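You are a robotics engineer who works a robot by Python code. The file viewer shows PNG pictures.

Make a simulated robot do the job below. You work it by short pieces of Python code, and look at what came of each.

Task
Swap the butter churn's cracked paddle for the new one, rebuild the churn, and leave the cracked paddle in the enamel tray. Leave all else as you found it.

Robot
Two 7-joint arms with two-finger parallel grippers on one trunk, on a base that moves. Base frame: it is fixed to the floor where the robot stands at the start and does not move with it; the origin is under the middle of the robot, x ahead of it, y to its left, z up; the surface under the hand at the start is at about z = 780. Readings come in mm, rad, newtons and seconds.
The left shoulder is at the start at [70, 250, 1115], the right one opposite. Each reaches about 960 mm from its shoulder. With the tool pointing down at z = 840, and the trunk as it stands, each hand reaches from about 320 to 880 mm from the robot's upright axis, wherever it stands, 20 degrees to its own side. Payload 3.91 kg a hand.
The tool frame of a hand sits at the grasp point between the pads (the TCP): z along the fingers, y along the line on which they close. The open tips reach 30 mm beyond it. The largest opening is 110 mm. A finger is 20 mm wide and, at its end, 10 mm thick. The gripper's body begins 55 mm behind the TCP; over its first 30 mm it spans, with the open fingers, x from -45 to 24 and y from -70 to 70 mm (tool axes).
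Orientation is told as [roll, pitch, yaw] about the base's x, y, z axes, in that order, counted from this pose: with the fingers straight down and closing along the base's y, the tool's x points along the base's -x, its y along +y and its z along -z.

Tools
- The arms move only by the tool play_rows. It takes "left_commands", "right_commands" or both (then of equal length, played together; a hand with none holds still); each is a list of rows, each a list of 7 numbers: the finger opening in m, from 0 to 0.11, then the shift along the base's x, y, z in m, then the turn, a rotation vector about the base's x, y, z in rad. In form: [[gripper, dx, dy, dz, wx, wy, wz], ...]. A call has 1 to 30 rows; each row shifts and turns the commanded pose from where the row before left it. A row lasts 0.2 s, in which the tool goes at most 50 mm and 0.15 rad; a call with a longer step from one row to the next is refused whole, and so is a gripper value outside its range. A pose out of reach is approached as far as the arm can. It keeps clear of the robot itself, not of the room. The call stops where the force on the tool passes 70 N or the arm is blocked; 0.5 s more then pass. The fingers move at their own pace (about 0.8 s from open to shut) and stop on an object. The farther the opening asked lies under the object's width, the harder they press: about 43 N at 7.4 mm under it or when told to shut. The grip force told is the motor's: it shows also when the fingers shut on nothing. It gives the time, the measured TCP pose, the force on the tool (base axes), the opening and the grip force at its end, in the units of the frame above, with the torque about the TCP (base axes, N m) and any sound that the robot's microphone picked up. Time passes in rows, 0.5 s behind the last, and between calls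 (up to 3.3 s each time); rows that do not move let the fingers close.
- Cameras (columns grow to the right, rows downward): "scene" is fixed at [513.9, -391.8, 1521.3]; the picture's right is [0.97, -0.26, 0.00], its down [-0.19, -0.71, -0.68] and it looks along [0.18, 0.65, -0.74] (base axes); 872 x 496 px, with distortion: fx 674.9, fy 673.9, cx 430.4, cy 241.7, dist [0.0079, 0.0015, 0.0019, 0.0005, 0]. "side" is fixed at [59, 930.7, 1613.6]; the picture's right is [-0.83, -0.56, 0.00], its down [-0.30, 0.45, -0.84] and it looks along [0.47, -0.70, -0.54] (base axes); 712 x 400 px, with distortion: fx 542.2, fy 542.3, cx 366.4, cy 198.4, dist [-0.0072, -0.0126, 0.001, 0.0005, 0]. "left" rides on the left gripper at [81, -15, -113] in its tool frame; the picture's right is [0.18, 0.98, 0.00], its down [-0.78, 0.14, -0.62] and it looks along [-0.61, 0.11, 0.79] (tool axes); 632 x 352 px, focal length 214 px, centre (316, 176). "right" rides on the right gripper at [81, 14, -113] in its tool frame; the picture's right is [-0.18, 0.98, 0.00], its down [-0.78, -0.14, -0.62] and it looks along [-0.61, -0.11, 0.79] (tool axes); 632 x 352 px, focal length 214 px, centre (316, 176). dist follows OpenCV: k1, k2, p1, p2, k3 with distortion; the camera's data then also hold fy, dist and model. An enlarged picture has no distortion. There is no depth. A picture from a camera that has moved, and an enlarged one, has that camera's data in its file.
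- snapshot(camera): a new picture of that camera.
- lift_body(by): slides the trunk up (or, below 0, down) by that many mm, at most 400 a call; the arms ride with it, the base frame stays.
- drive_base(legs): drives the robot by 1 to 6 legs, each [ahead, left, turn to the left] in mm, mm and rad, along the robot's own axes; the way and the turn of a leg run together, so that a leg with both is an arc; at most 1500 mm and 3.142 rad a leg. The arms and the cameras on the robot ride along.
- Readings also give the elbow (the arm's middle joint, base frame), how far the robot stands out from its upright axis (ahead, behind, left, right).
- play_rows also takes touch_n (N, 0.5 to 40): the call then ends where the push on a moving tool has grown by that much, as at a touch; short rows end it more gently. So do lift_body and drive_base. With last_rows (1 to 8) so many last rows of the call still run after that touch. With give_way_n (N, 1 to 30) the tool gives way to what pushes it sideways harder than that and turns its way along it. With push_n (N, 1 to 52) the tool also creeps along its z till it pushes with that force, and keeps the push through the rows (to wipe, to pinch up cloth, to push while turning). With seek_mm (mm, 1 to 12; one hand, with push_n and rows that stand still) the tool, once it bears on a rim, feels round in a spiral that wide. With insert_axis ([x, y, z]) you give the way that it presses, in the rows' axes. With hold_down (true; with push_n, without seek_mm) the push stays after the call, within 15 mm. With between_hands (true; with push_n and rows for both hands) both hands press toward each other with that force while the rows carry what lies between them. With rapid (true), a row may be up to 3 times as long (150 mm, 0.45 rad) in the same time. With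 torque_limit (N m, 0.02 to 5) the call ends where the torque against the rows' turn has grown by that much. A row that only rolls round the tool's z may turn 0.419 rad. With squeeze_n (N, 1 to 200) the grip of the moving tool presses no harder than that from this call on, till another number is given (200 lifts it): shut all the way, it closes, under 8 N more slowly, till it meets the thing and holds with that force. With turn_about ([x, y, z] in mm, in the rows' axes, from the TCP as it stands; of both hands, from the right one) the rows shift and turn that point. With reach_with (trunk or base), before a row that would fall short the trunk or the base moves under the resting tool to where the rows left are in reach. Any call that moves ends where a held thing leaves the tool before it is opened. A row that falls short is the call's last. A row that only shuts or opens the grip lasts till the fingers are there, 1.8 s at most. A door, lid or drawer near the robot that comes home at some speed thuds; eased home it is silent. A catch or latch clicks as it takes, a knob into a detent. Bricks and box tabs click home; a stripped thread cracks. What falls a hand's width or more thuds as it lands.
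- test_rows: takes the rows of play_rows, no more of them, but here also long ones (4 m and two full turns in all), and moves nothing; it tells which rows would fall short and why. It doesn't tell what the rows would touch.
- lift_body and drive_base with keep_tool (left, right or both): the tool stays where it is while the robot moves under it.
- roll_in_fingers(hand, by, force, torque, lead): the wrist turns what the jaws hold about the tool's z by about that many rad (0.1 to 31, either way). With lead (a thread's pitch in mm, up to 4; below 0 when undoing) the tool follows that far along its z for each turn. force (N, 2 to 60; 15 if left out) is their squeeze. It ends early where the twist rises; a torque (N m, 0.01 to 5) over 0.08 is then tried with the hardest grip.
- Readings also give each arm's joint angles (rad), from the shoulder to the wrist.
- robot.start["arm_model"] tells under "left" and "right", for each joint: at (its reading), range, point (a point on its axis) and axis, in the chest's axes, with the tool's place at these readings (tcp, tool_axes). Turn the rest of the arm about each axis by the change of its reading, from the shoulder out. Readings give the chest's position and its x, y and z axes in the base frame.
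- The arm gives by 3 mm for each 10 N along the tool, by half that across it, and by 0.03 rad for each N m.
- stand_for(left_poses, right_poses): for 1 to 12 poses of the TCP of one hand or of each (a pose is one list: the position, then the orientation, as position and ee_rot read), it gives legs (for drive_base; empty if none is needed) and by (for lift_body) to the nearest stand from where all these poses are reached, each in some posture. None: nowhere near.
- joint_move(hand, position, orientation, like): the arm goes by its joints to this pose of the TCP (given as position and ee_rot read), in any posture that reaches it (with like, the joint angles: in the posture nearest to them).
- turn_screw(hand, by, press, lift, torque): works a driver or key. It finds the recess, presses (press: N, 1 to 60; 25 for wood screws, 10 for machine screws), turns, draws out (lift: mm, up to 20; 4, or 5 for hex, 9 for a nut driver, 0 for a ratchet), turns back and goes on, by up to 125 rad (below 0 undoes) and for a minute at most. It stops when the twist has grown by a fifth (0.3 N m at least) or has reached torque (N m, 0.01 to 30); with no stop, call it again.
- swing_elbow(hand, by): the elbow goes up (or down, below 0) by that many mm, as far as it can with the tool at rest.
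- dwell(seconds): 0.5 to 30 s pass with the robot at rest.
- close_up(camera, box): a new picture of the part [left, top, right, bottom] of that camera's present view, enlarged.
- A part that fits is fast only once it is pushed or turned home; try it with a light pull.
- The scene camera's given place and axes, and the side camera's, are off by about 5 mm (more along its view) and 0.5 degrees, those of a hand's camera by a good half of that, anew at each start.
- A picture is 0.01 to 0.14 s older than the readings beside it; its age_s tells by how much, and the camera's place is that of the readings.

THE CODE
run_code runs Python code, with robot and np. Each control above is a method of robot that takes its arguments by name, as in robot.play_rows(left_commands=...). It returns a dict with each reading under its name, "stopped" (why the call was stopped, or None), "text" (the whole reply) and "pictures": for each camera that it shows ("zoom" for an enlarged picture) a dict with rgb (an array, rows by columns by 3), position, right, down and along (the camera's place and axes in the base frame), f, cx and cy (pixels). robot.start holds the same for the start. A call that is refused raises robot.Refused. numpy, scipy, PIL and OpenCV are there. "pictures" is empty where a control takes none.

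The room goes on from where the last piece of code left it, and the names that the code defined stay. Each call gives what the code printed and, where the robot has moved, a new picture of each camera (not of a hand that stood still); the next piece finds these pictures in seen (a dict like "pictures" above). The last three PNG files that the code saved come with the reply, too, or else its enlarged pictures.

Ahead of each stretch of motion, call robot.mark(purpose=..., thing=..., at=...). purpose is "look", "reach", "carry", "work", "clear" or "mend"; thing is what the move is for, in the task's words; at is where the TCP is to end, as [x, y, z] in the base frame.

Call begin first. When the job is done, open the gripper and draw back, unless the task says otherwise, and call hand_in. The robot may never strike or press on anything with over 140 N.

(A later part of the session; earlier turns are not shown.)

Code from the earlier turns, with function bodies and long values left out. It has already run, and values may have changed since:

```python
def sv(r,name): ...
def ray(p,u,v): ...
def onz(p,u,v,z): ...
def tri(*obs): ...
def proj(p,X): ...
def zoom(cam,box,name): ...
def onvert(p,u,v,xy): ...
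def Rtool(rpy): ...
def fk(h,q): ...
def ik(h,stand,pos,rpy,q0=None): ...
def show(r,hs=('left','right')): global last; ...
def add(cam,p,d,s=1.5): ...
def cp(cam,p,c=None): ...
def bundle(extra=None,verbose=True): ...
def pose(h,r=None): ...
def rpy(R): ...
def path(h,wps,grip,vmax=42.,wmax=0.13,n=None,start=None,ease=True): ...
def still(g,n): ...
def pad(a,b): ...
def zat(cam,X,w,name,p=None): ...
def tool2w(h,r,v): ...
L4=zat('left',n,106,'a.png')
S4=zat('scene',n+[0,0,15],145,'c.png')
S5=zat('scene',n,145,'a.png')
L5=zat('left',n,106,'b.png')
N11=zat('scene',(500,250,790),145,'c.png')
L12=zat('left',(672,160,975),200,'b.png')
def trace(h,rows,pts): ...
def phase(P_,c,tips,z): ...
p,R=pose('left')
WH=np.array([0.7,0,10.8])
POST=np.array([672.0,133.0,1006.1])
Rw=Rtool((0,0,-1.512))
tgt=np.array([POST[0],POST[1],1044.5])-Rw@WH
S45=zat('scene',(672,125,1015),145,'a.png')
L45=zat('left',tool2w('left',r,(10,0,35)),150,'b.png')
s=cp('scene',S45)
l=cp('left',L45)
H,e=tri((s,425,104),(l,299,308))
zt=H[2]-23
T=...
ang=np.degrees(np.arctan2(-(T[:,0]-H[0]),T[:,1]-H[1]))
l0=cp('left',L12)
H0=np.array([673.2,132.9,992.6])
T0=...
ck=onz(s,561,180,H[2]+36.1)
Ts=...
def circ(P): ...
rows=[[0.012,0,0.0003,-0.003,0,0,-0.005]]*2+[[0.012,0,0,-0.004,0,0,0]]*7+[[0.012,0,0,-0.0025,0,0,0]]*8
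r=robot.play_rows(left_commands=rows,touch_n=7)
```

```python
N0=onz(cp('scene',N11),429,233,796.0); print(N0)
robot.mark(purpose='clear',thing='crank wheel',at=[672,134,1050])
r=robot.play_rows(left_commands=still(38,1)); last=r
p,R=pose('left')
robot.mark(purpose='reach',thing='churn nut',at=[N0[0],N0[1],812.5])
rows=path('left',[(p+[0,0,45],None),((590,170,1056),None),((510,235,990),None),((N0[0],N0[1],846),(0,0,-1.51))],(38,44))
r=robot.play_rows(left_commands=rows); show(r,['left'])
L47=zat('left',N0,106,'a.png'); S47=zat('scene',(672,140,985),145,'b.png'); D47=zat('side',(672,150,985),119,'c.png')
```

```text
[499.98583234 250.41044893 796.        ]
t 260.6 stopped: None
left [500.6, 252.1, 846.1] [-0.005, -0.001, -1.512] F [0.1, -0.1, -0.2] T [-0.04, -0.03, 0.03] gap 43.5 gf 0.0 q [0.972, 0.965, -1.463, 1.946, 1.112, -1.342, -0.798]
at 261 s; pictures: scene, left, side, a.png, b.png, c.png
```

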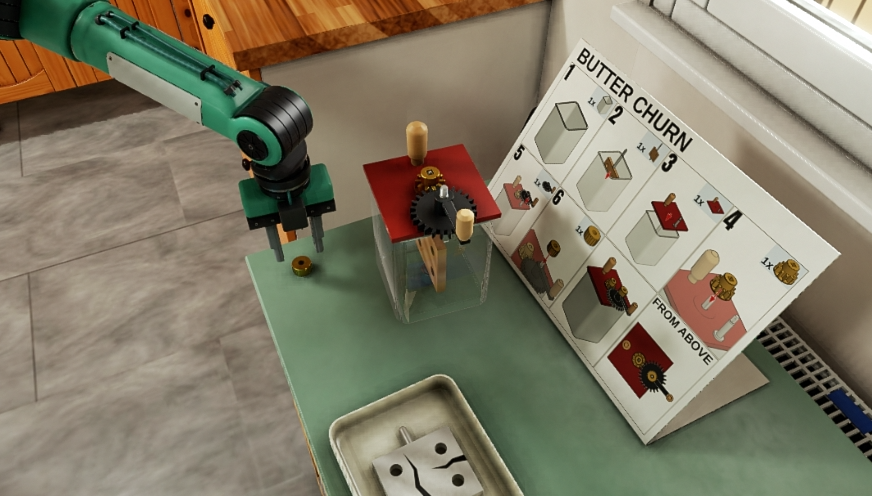

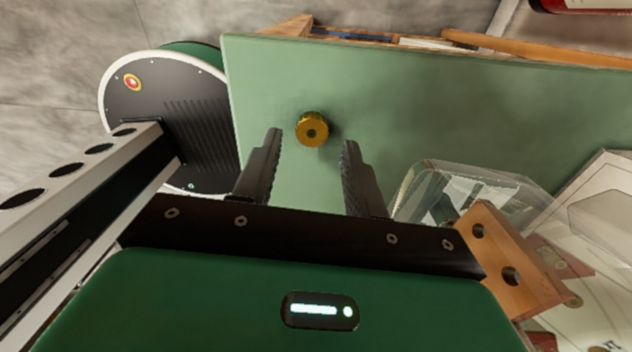

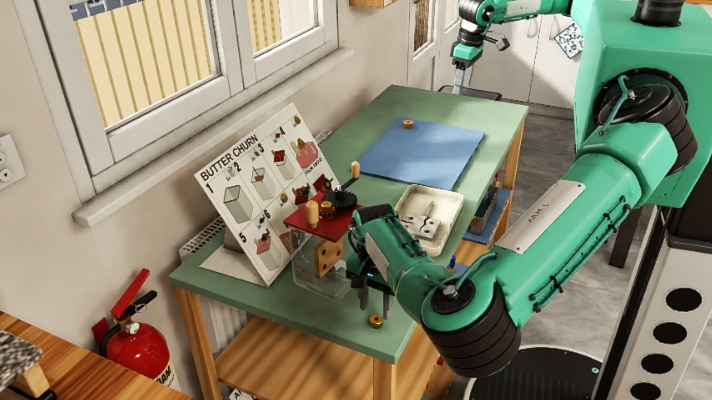

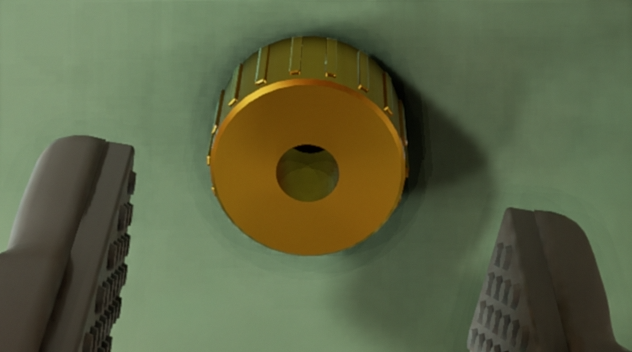

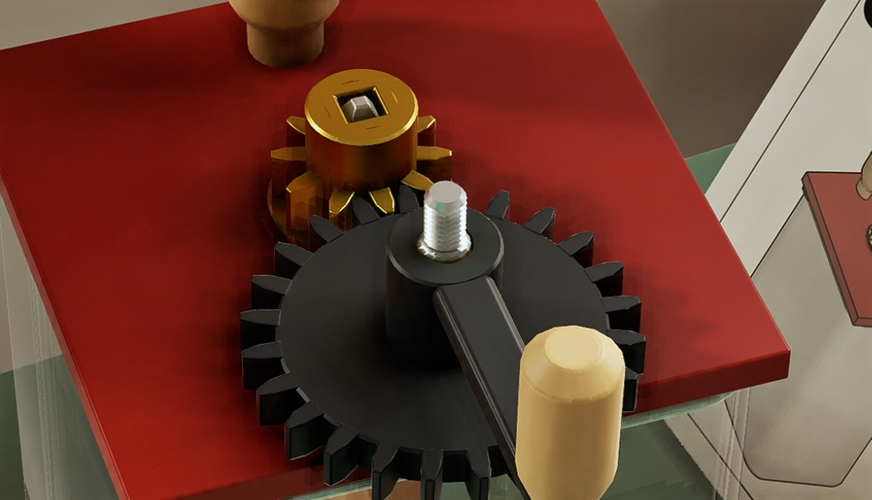

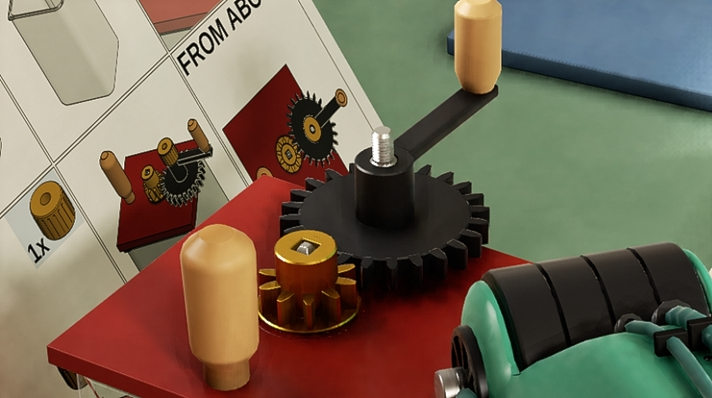

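```python
s=cp('scene',S47); d=cp('side',D47)
POST,e=tri((s,445,190),(d,381,130)); print('post',POST,e,'hub',tri((s,445,244),(d,383,161)),'pin',tri((s,361,105),(d,305,245)))
N0,e=tri((cp('scene',N11),429,233),(cp('left',L47),307.5,173)); print(N0,e)
rows=path('left',[((N0[0],N0[1]-0.5,813),(0,0,-1.51))],(44,35),vmax=14)
r=robot.play_rows(left_commands=rows); show(r,['left'])
p,R=pose('left'); print(R.T@(N0-p))
L48=zat('left',tool2w('left',r,(0,0,20)),106,'a.png')
```

```text
post [ 671.7  133.9 1006.2] [0.0, 0.0] hub (array([671.8, 133.5, 992.7]), [0.0, 0.0]) pin (array([669.4, 184. , 984.4]), [0.1, 0.1])
[499.4 250.5 795.8] [0.6, 0.6]
t 262.3 stopped: None
left [499.3, 248.1, 813.3] [-0.001, -0.006, -1.512] F [0.5, -0.7, -0.3] T [0.0, 0.02, 0.0] gap 35.2 gf 0.1 q [0.923, 0.939, -1.48, 1.894, 1.063, -1.286, -0.801]
[ 2.49493289  0.25834232 17.48509563]
at 262 s; pictures: scene, left, side, a.png
```

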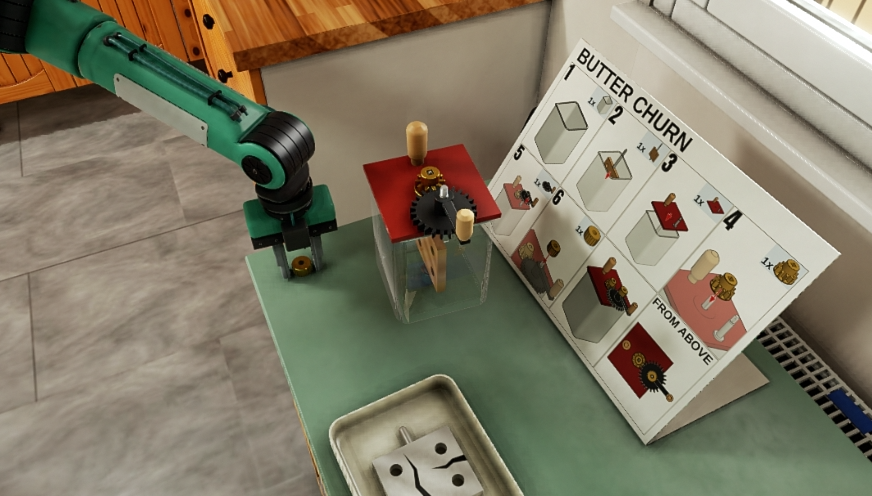

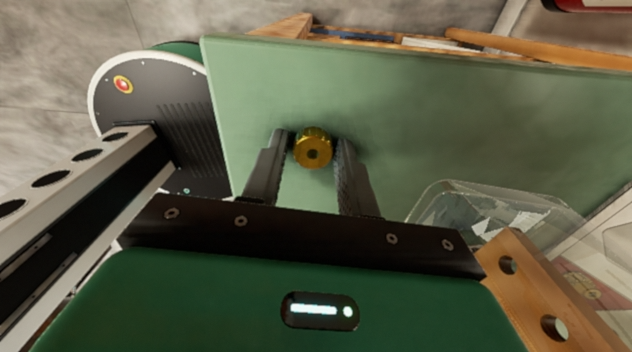

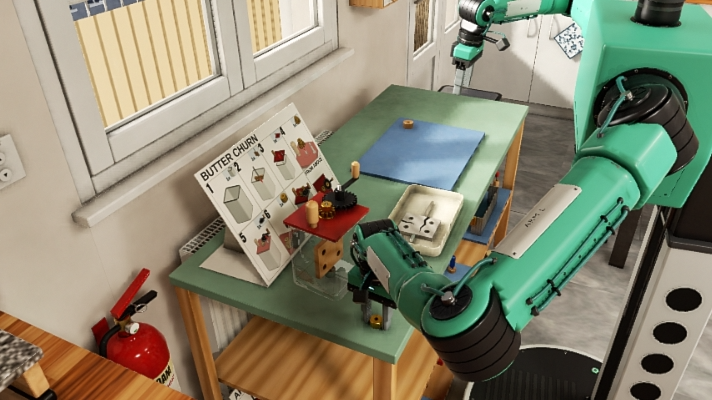

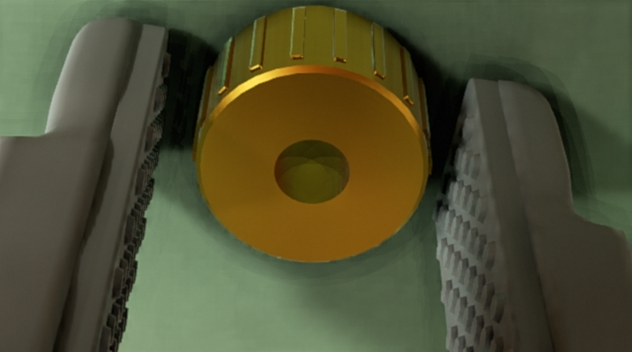

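```python
p,R=pose('left'); X=onz(cp('left',L48),312,171,795.9); print(R.T@(X-p))
dy=float((X-p)[1]+(N0-p)[1])/2
r=robot.play_rows(left_commands=[[0.035,0,dy/1000,0,0,0,0],[0.032,0,0,0,0,0,0]]+still(18,1)); show(r,['left'])
L49=zat('left',tool2w('left',r,(0,0,20)),106,'a.png')
p,R=pose('left'); print(R.T@(N0-p))
robot.mark(purpose='carry',thing='churn nut',at=[POST[0],POST[1],1036])
Rk=Rtool((0,0,-1.4))
rows=path('left',[(p+[0,0,40],None),((508,240,975),None),((575,185,1055),None),((650,142,1062),Rk),((POST[0],POST[1],1046),Rk)],18,vmax=38)
r=robot.play_rows(left_commands=rows); show(r,['left']); r50=r
S50=zat('scene',(672,134,1012),145,'b.png'); L50=zat('left',tool2w('left',r,(0,0,20)),106,'c.png')
```

```text
[ 2.20920668 -0.82868331 17.38789518]
t 263.3 stopped: None
left [498.6, 250.4, 813.0] [-0.006, -0.004, -1.511] F [0.0, -0.5, 1.0] T [0.01, 0.01, -0.01] gap 25.6 gf 31.9 q [0.925, 0.941, -1.48, 1.892, 1.066, -1.288, -0.806]
[ 0.12081211  0.90772908 17.19451751]
t 266.7 stopped: None
left [671.4, 133.3, 1045.6] [0.008, 0.002, -1.398] F [0.3, -0.8, -0.8] T [0.01, -0.02, -0.01] gap 25.3 gf 42.9 q [1.335, 0.51, -1.323, 1.655, 1.365, -1.712, -0.595]
at 267 s; pictures: scene, left, side, a.png, b.png, c.png
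```

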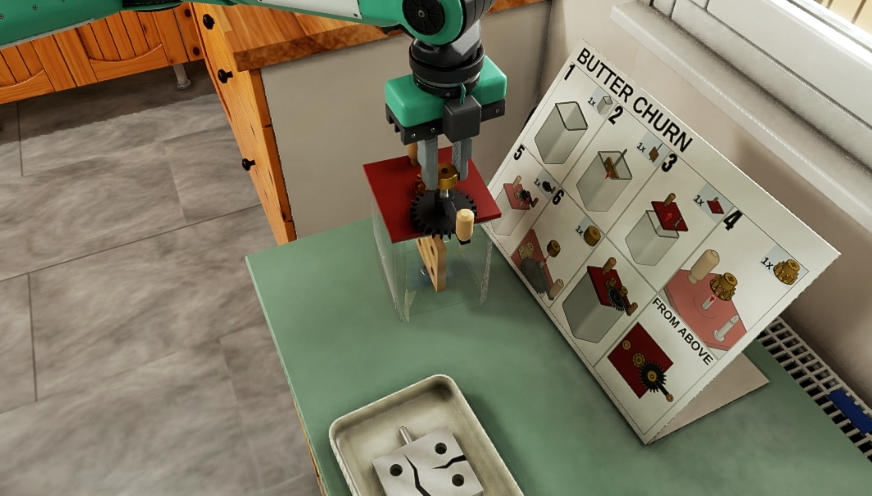

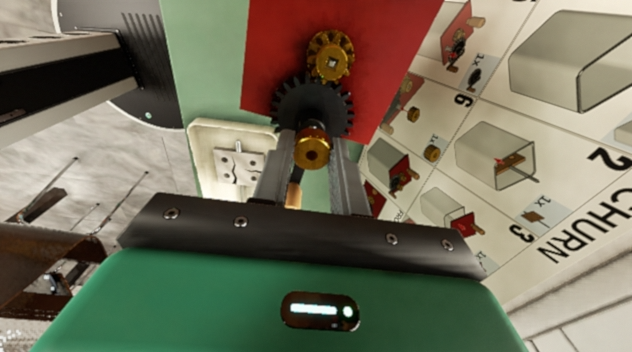

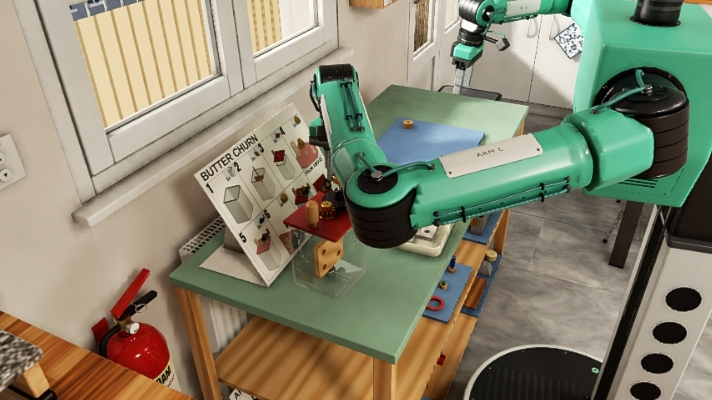

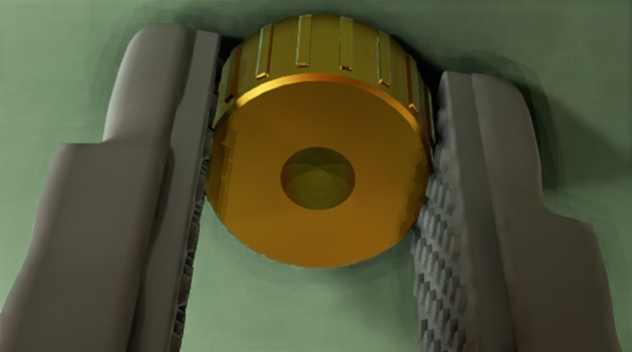

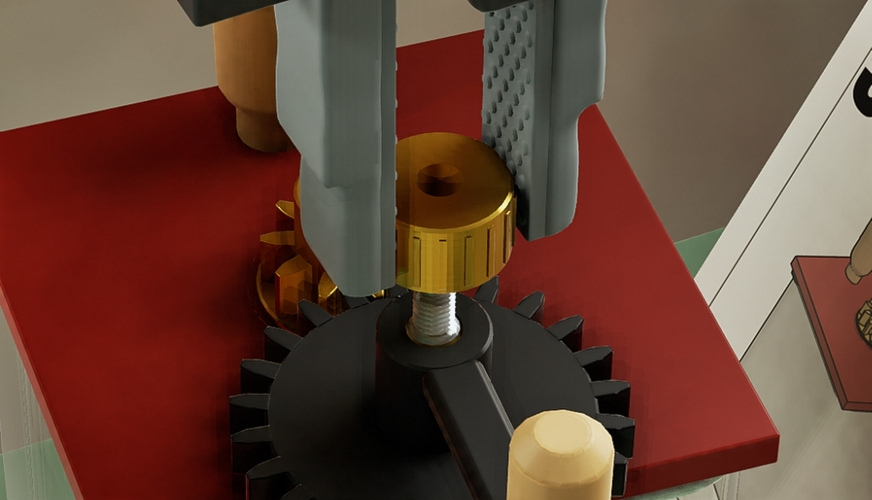

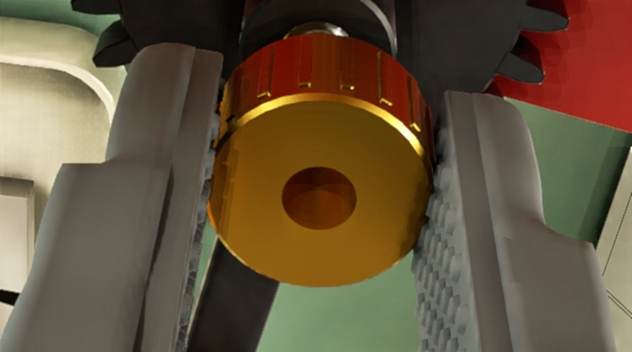

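```python
X,e=tri((cp('scene',S50),439,180),(cp('left',L50),319,198)); p,R=pose('left'); print(X,e,R.T@(X-p))
dx,dy=(POST-X)[:2]; print(dx,dy)
rows=[[0.018,dx/2000,dy/2000,-0.002,0,0,0]]*2+[[0.018,0,0,-0.0015,0,0,0]]*9
r=robot.play_rows(left_commands=rows,touch_n=4); show(r,['left']); r51=r
S51=zat('scene',(672,134,1012),145,'a.png'); L51=zat('left',tool2w('left',r,(0,0,20)),106,'b.png')
```

```text
[ 672.   133.2 1029.9] [0.0, 0.0] [-0.23307298  0.44825738 15.70365379]
-0.2999999999999545 0.700000000000017
t 268.8 stopped: stopped in row 8 (left hand): the force on the tool changed by as much as was asked; the commanded pose now lies on the row's line, as far along as the tool got
left [672.8, 134.4, 1035.8] [0.007, 0.0, -1.397] F [-0.6, -2.3, -0.7] T [-0.06, 0.01, -0.01] gap 25.3 gf 42.6 q [1.321, 0.511, -1.326, 1.651, 1.354, -1.7, -0.6]
at 269 s; pictures: scene, left, side, a.png, b.png
```

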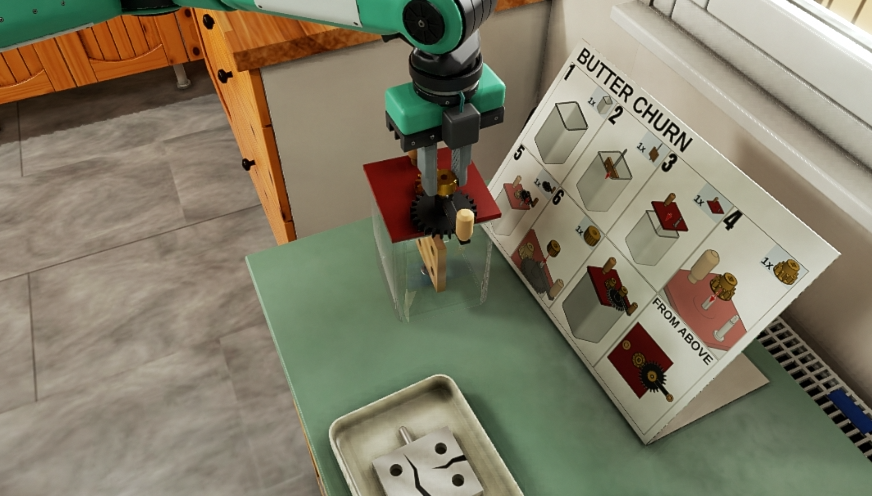

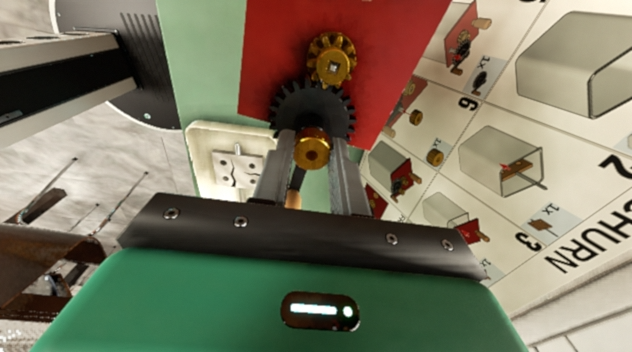

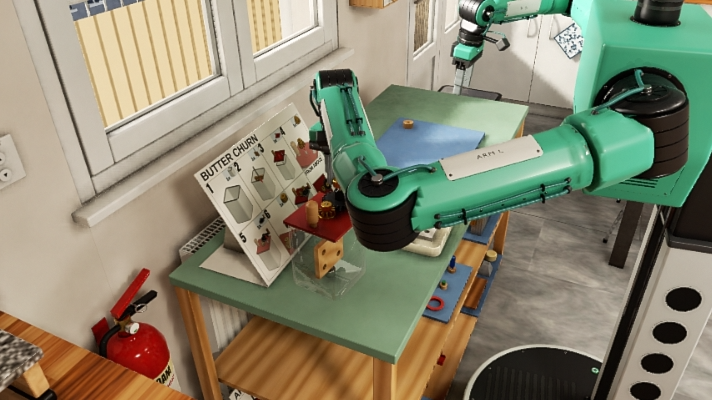

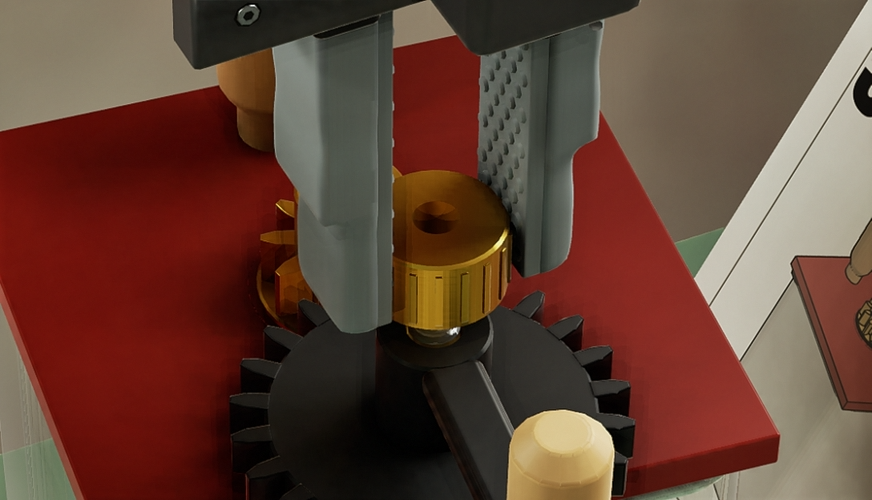

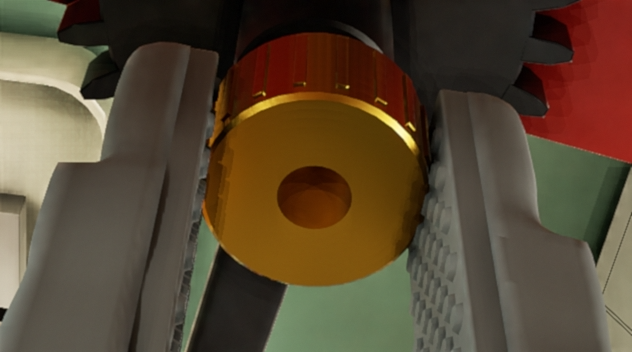

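```python
robot.mark(purpose='work',thing='churn nut',at=[671.8,133.8,1026])
rows=[[0.018,-0.0003,-0.0003,0,0,0,-0.03],[0.018,-0.0003,-0.0003,0,0,0,-0.06]]+[[0.018,0,0,0,0,0,-0.14]]*14+[[0.018,0,0,0,0,0,-0.06]]
print(robot.test_rows(left_commands=rows)['text'])
try:
    r=robot.play_rows(left_commands=rows,push_n=5,torque_limit=0.25)
except robot.Refused as ex:
    print('refused',ex); r=robot.play_rows(left_commands=rows,push_n=5)
show(r,['left']); print(r['text'][:200]); r52=r
S52=zat('scene',(672,134,1012),145,'a.png'); L52=zat('left',tool2w('left',r,(0,0,20)),106,'b.png')
```

```text
every row is in reach
t 272.6 stopped: None
left [670.3, 133.0, 1031.8] [0.003, 0.003, 2.775] F [-0.3, -2.3, 5.7] T [0.01, 0.03, 0.01] gap 25.3 gf 42.2 q [1.372, 0.522, -1.41, 1.646, 1.403, -1.635, -2.707]
time_s: 272.6
left_position: [670.3, 133.0, 1031.8]
left_ee_rot: [0.003, 0.003, 2.775]
left_contact_force: [-0.3, -2.3, 5.7]
left_torque: [0.01, 0.03, 0.01]
left_finger_gap: 25.3
left_gripper_force: 4
at 273 s; pictures: scene, left, side, a.png, b.png
```

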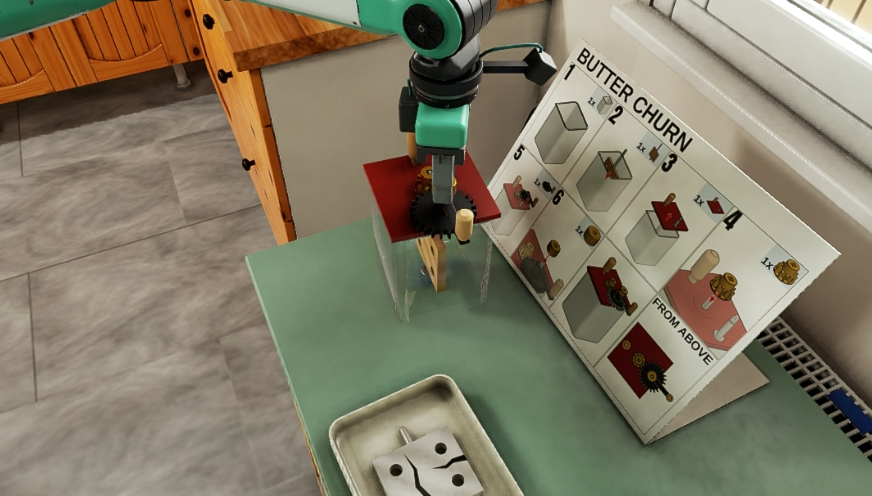

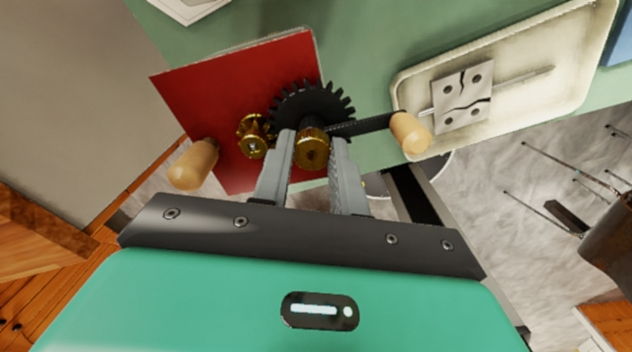

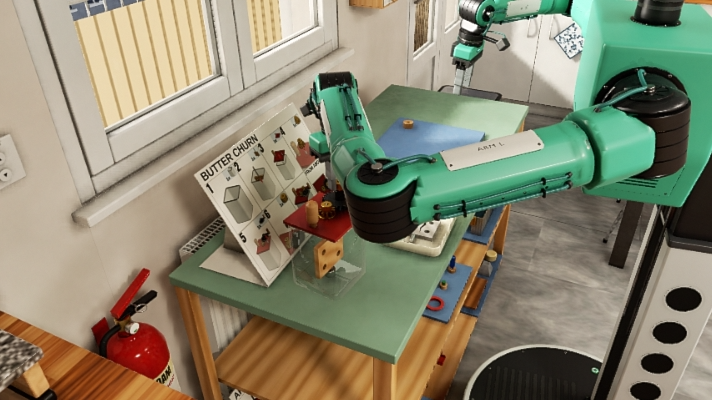

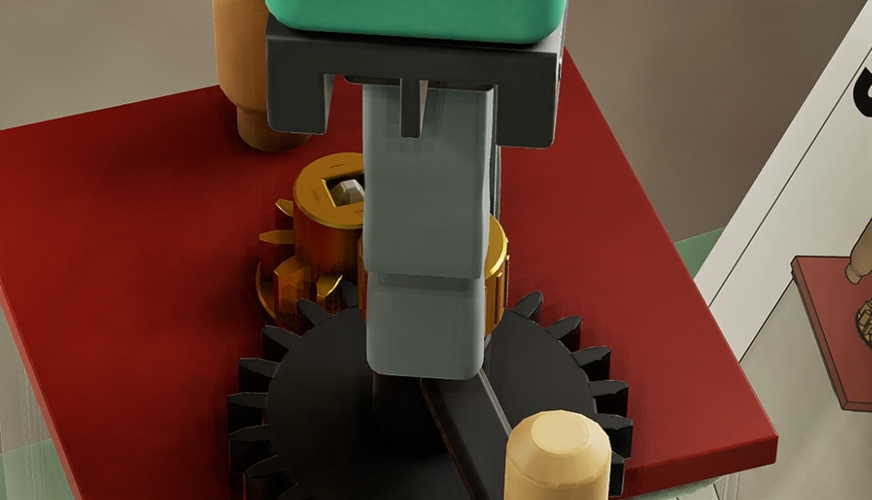

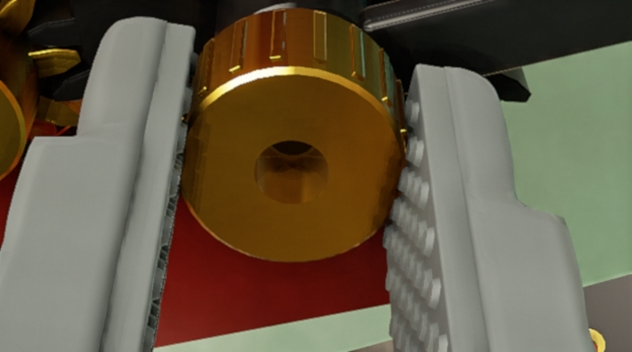

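```python
r=robot.roll_in_fingers(hand='left',by=14,force=15,lead=1.25); show(r,['left']); print({k:v for k,v in r.items() if not k.startswith(('left','right','text'))}); r53=r
S53=zat('scene',(672,134,1012),145,'a.png'); L53=zat('left',tool2w('left',r,(0,0,20)),106,'b.png')
```

```text
t 327.5 stopped: None
left [671.4, 132.5, 1029.1] [-0.005, -0.007, -1.819] F [0.5, 0.2, 0.1] T [0.0, 0.01, 0.02] gap 40.9 gf 0.1 q [1.134, 0.449, -1.08, 1.644, 1.19, -1.866, -1.08]
{'stopped': None, 'time_s': 327.5, 'trunk travel left (down, up)': [-703.0, 237.0], 'robot x, y, heading': [125.7, -150.0, 0.297], 'stands out': [668.0, 290.0, 489.0, 718.0], 'chest position': [127.5, -150.5, 1266.3], 'chest axes': [[0.9551, 0.2962, -0.0034], [-0.2962, 0.9551, 0.0011], [0.0036, 0.0, 1.0]], 'fingers rolled': 13.998, 'strokes': 6, 'pictures': {}}
at 328 s; pictures: scene, left, side, a.png, b.png
```

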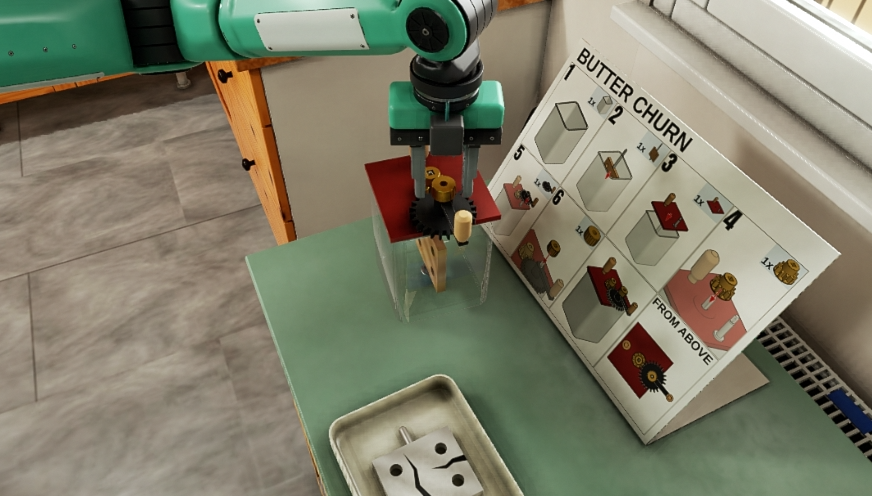

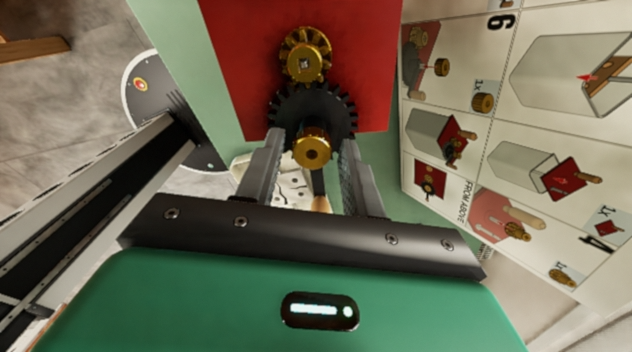

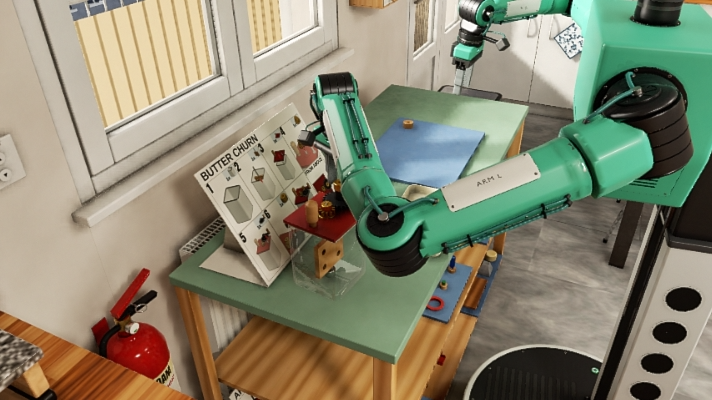

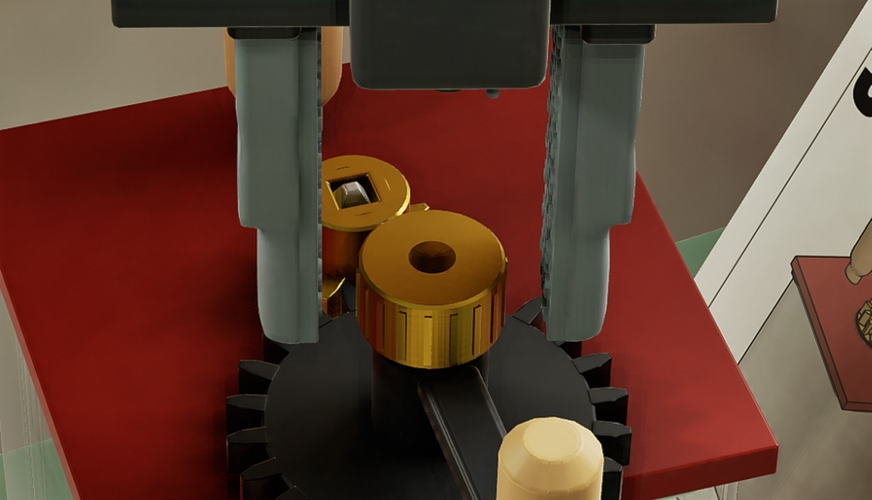

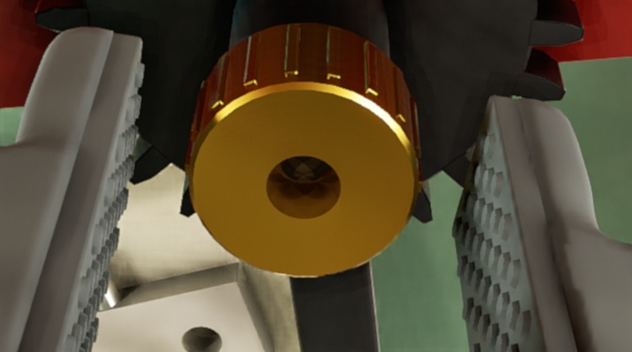

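```python
print(tri((cp('scene',S53),432,256),(cp('left',L53),304,187)),'original',tri((cp('scene',S4),436,313),(cp('left',L4),316.5,165)))
r=robot.roll_in_fingers(hand='left',by=20,force=15,lead=1.35,torque=0.3); show(r,['left']); print({k:v for k,v in r.items() if not k.startswith(('left','right','text'))}); r54=r
S54=zat('scene',(672,134,1005),145,'a.png'); L54=zat('left',tool2w('left',r,(0,0,20)),106,'b.png')
```

```text
(array([ 670.4,  132.7, 1012. ]), [0.5, 0.5]) original (array([ 672. ,  132.9, 1009.8]), [0.1, 0.1])
t 384.3 stopped: the twist at the wrist rose to the torque asked for
left [670.5, 132.5, 1028.1] [-0.001, -0.001, -1.0] F [0.2, -0.2, -0.5] T [0.02, 0.01, 0.01] gap 40.4 gf 0.1 q [1.038, 0.398, -0.942, 1.651, 1.073, -1.96, -0.307]
{'stopped': 'the twist at the wrist rose to the torque asked for', 'time_s': 384.3, 'trunk travel left (down, up)': [-703.0, 237.0], 'robot x, y, heading': [125.7, -150.0, 0.297], 'stands out': [666.0, 290.0, 472.0, 718.0], 'chest position': [127.5, -150.5, 1266.3], 'chest axes': [[0.9551, 0.2962, -0.0034], [-0.2962, 0.9551, 0.0011], [0.0036, -0.0001, 1.0]], 'fingers rolled': 11.711, 'strokes': 7, 'pictures': {}}
at 384 s; pictures: scene, left, side, a.png, b.png
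```

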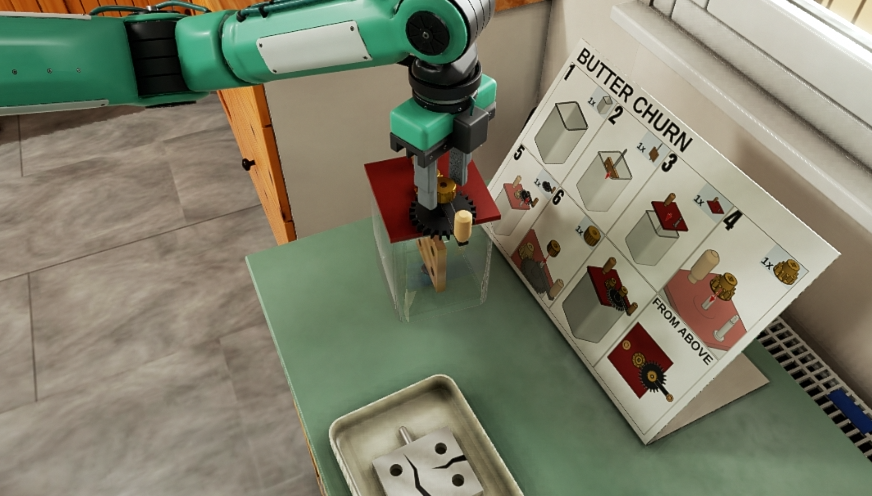

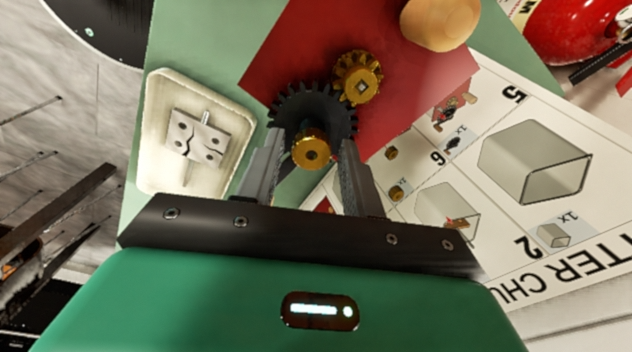

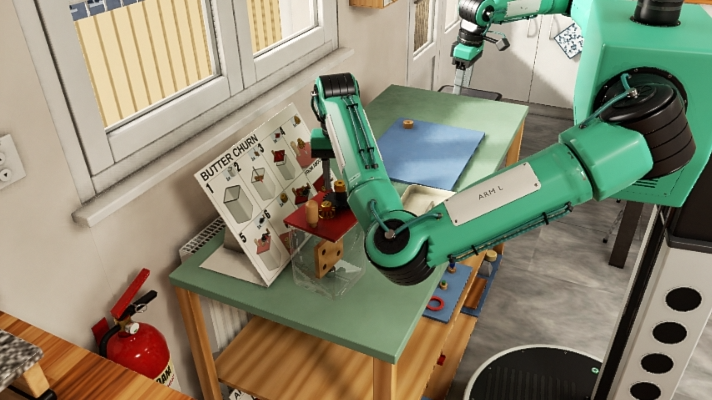

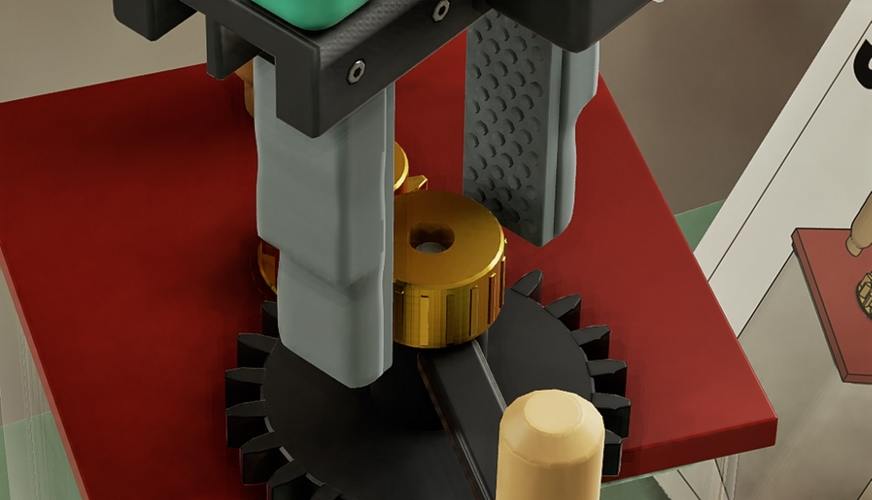

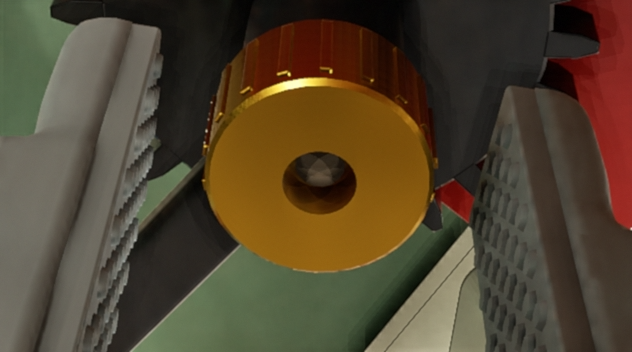

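```python
s=cp('scene',S54); l=cp('left',L54)
print('now',tri((s,431,238),(l,319,182)),'post top',tri((s,430,248),(l,319,170)))
print('orig',tri((cp('scene',S5),438,251),(cp('left',L5),321.5,185)),tri((cp('scene',S5),436,260),(cp('left',L5),321,173)))
```

```text
now (array([ 670.7,  132.8, 1009.5]), [0.1, 0.1]) post top (array([ 670.6,  132.8, 1007. ]), [0.1, 0.1])
orig (array([ 672.5,  132.2, 1010.4]), [0.3, 0.3]) (array([ 672.3,  132.4, 1008.1]), [0.4, 0.4])
at 384 s; pictures: none, as the robot has not moved
```

```python
p,R=pose('left')
robot.mark(purpose='clear',thing='butter churn',at=[520,300,1110])
rows=path('left',[(p+[0,0,45],None),((610,190,1102),None),((520,300,1110),(0,0,-0.7))],(42,80))
print(robot.test_rows(left_commands=rows)['text'])
r=robot.play_rows(left_commands=rows); show(r)
F1=zoom('scene',[365,115,510,250],'a.png'); F2=zoom('scene',[340,110,520,330],'b.png'); F3=zoom('right',[370,0,600,120],'c.png')
```

```text
every row is in reach
t 387.1 stopped: None
left [520.0, 300.5, 1109.7] [-0.001, 0.003, -0.7] F [-0.2, 0.6, 0.3] T [0.02, -0.02, 0.0] gap 79.4 gf 0.1 q [1.353, 1.066, -1.21, 2.016, 1.548, -1.77, -0.073]
right [630.7, -379.7, 1091.9] [0.0, -0.099, 0.102] F [0.2, -0.3, 0.2] T [0.04, 0.04, -0.03] gap 60.1 gf 0.0 q [1.569, 1.426, -1.52, 2.325, -1.628, 1.56, -2.046]
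at 387 s; pictures: scene, left, side, a.png, b.png, c.png
```

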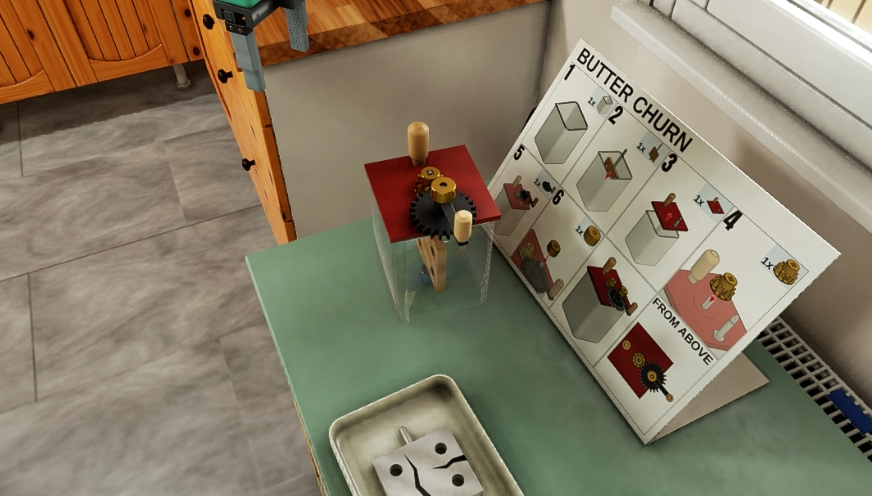

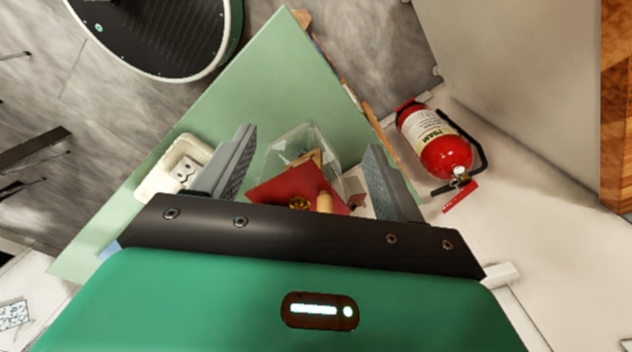

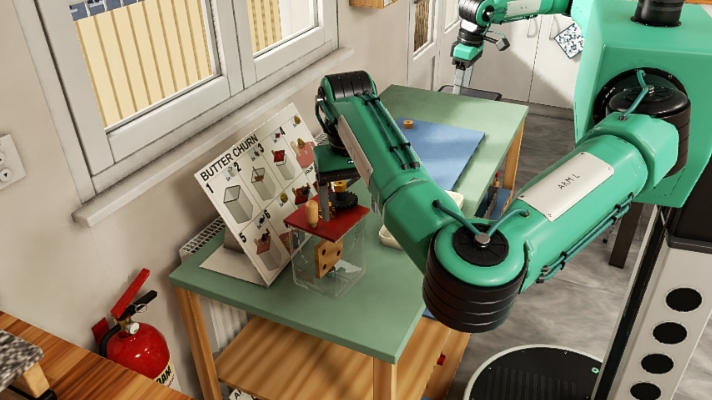

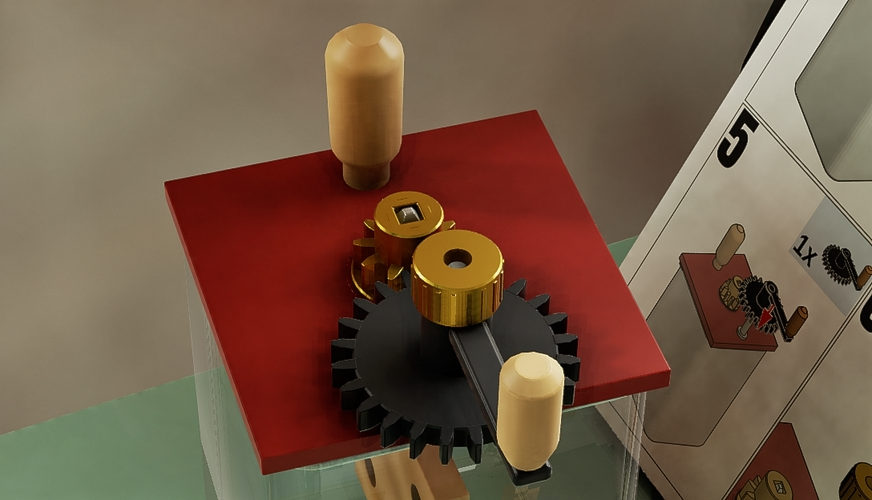

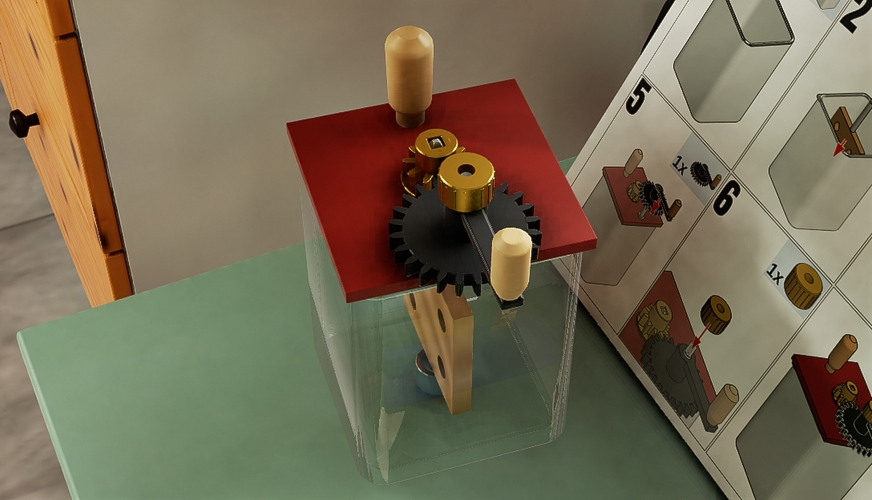

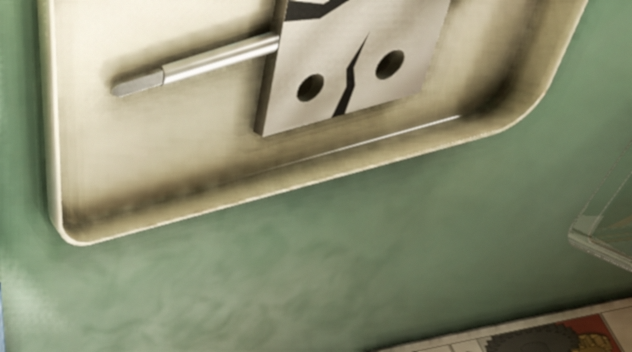

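Request:
hand_in()

```text
Handed in.
```

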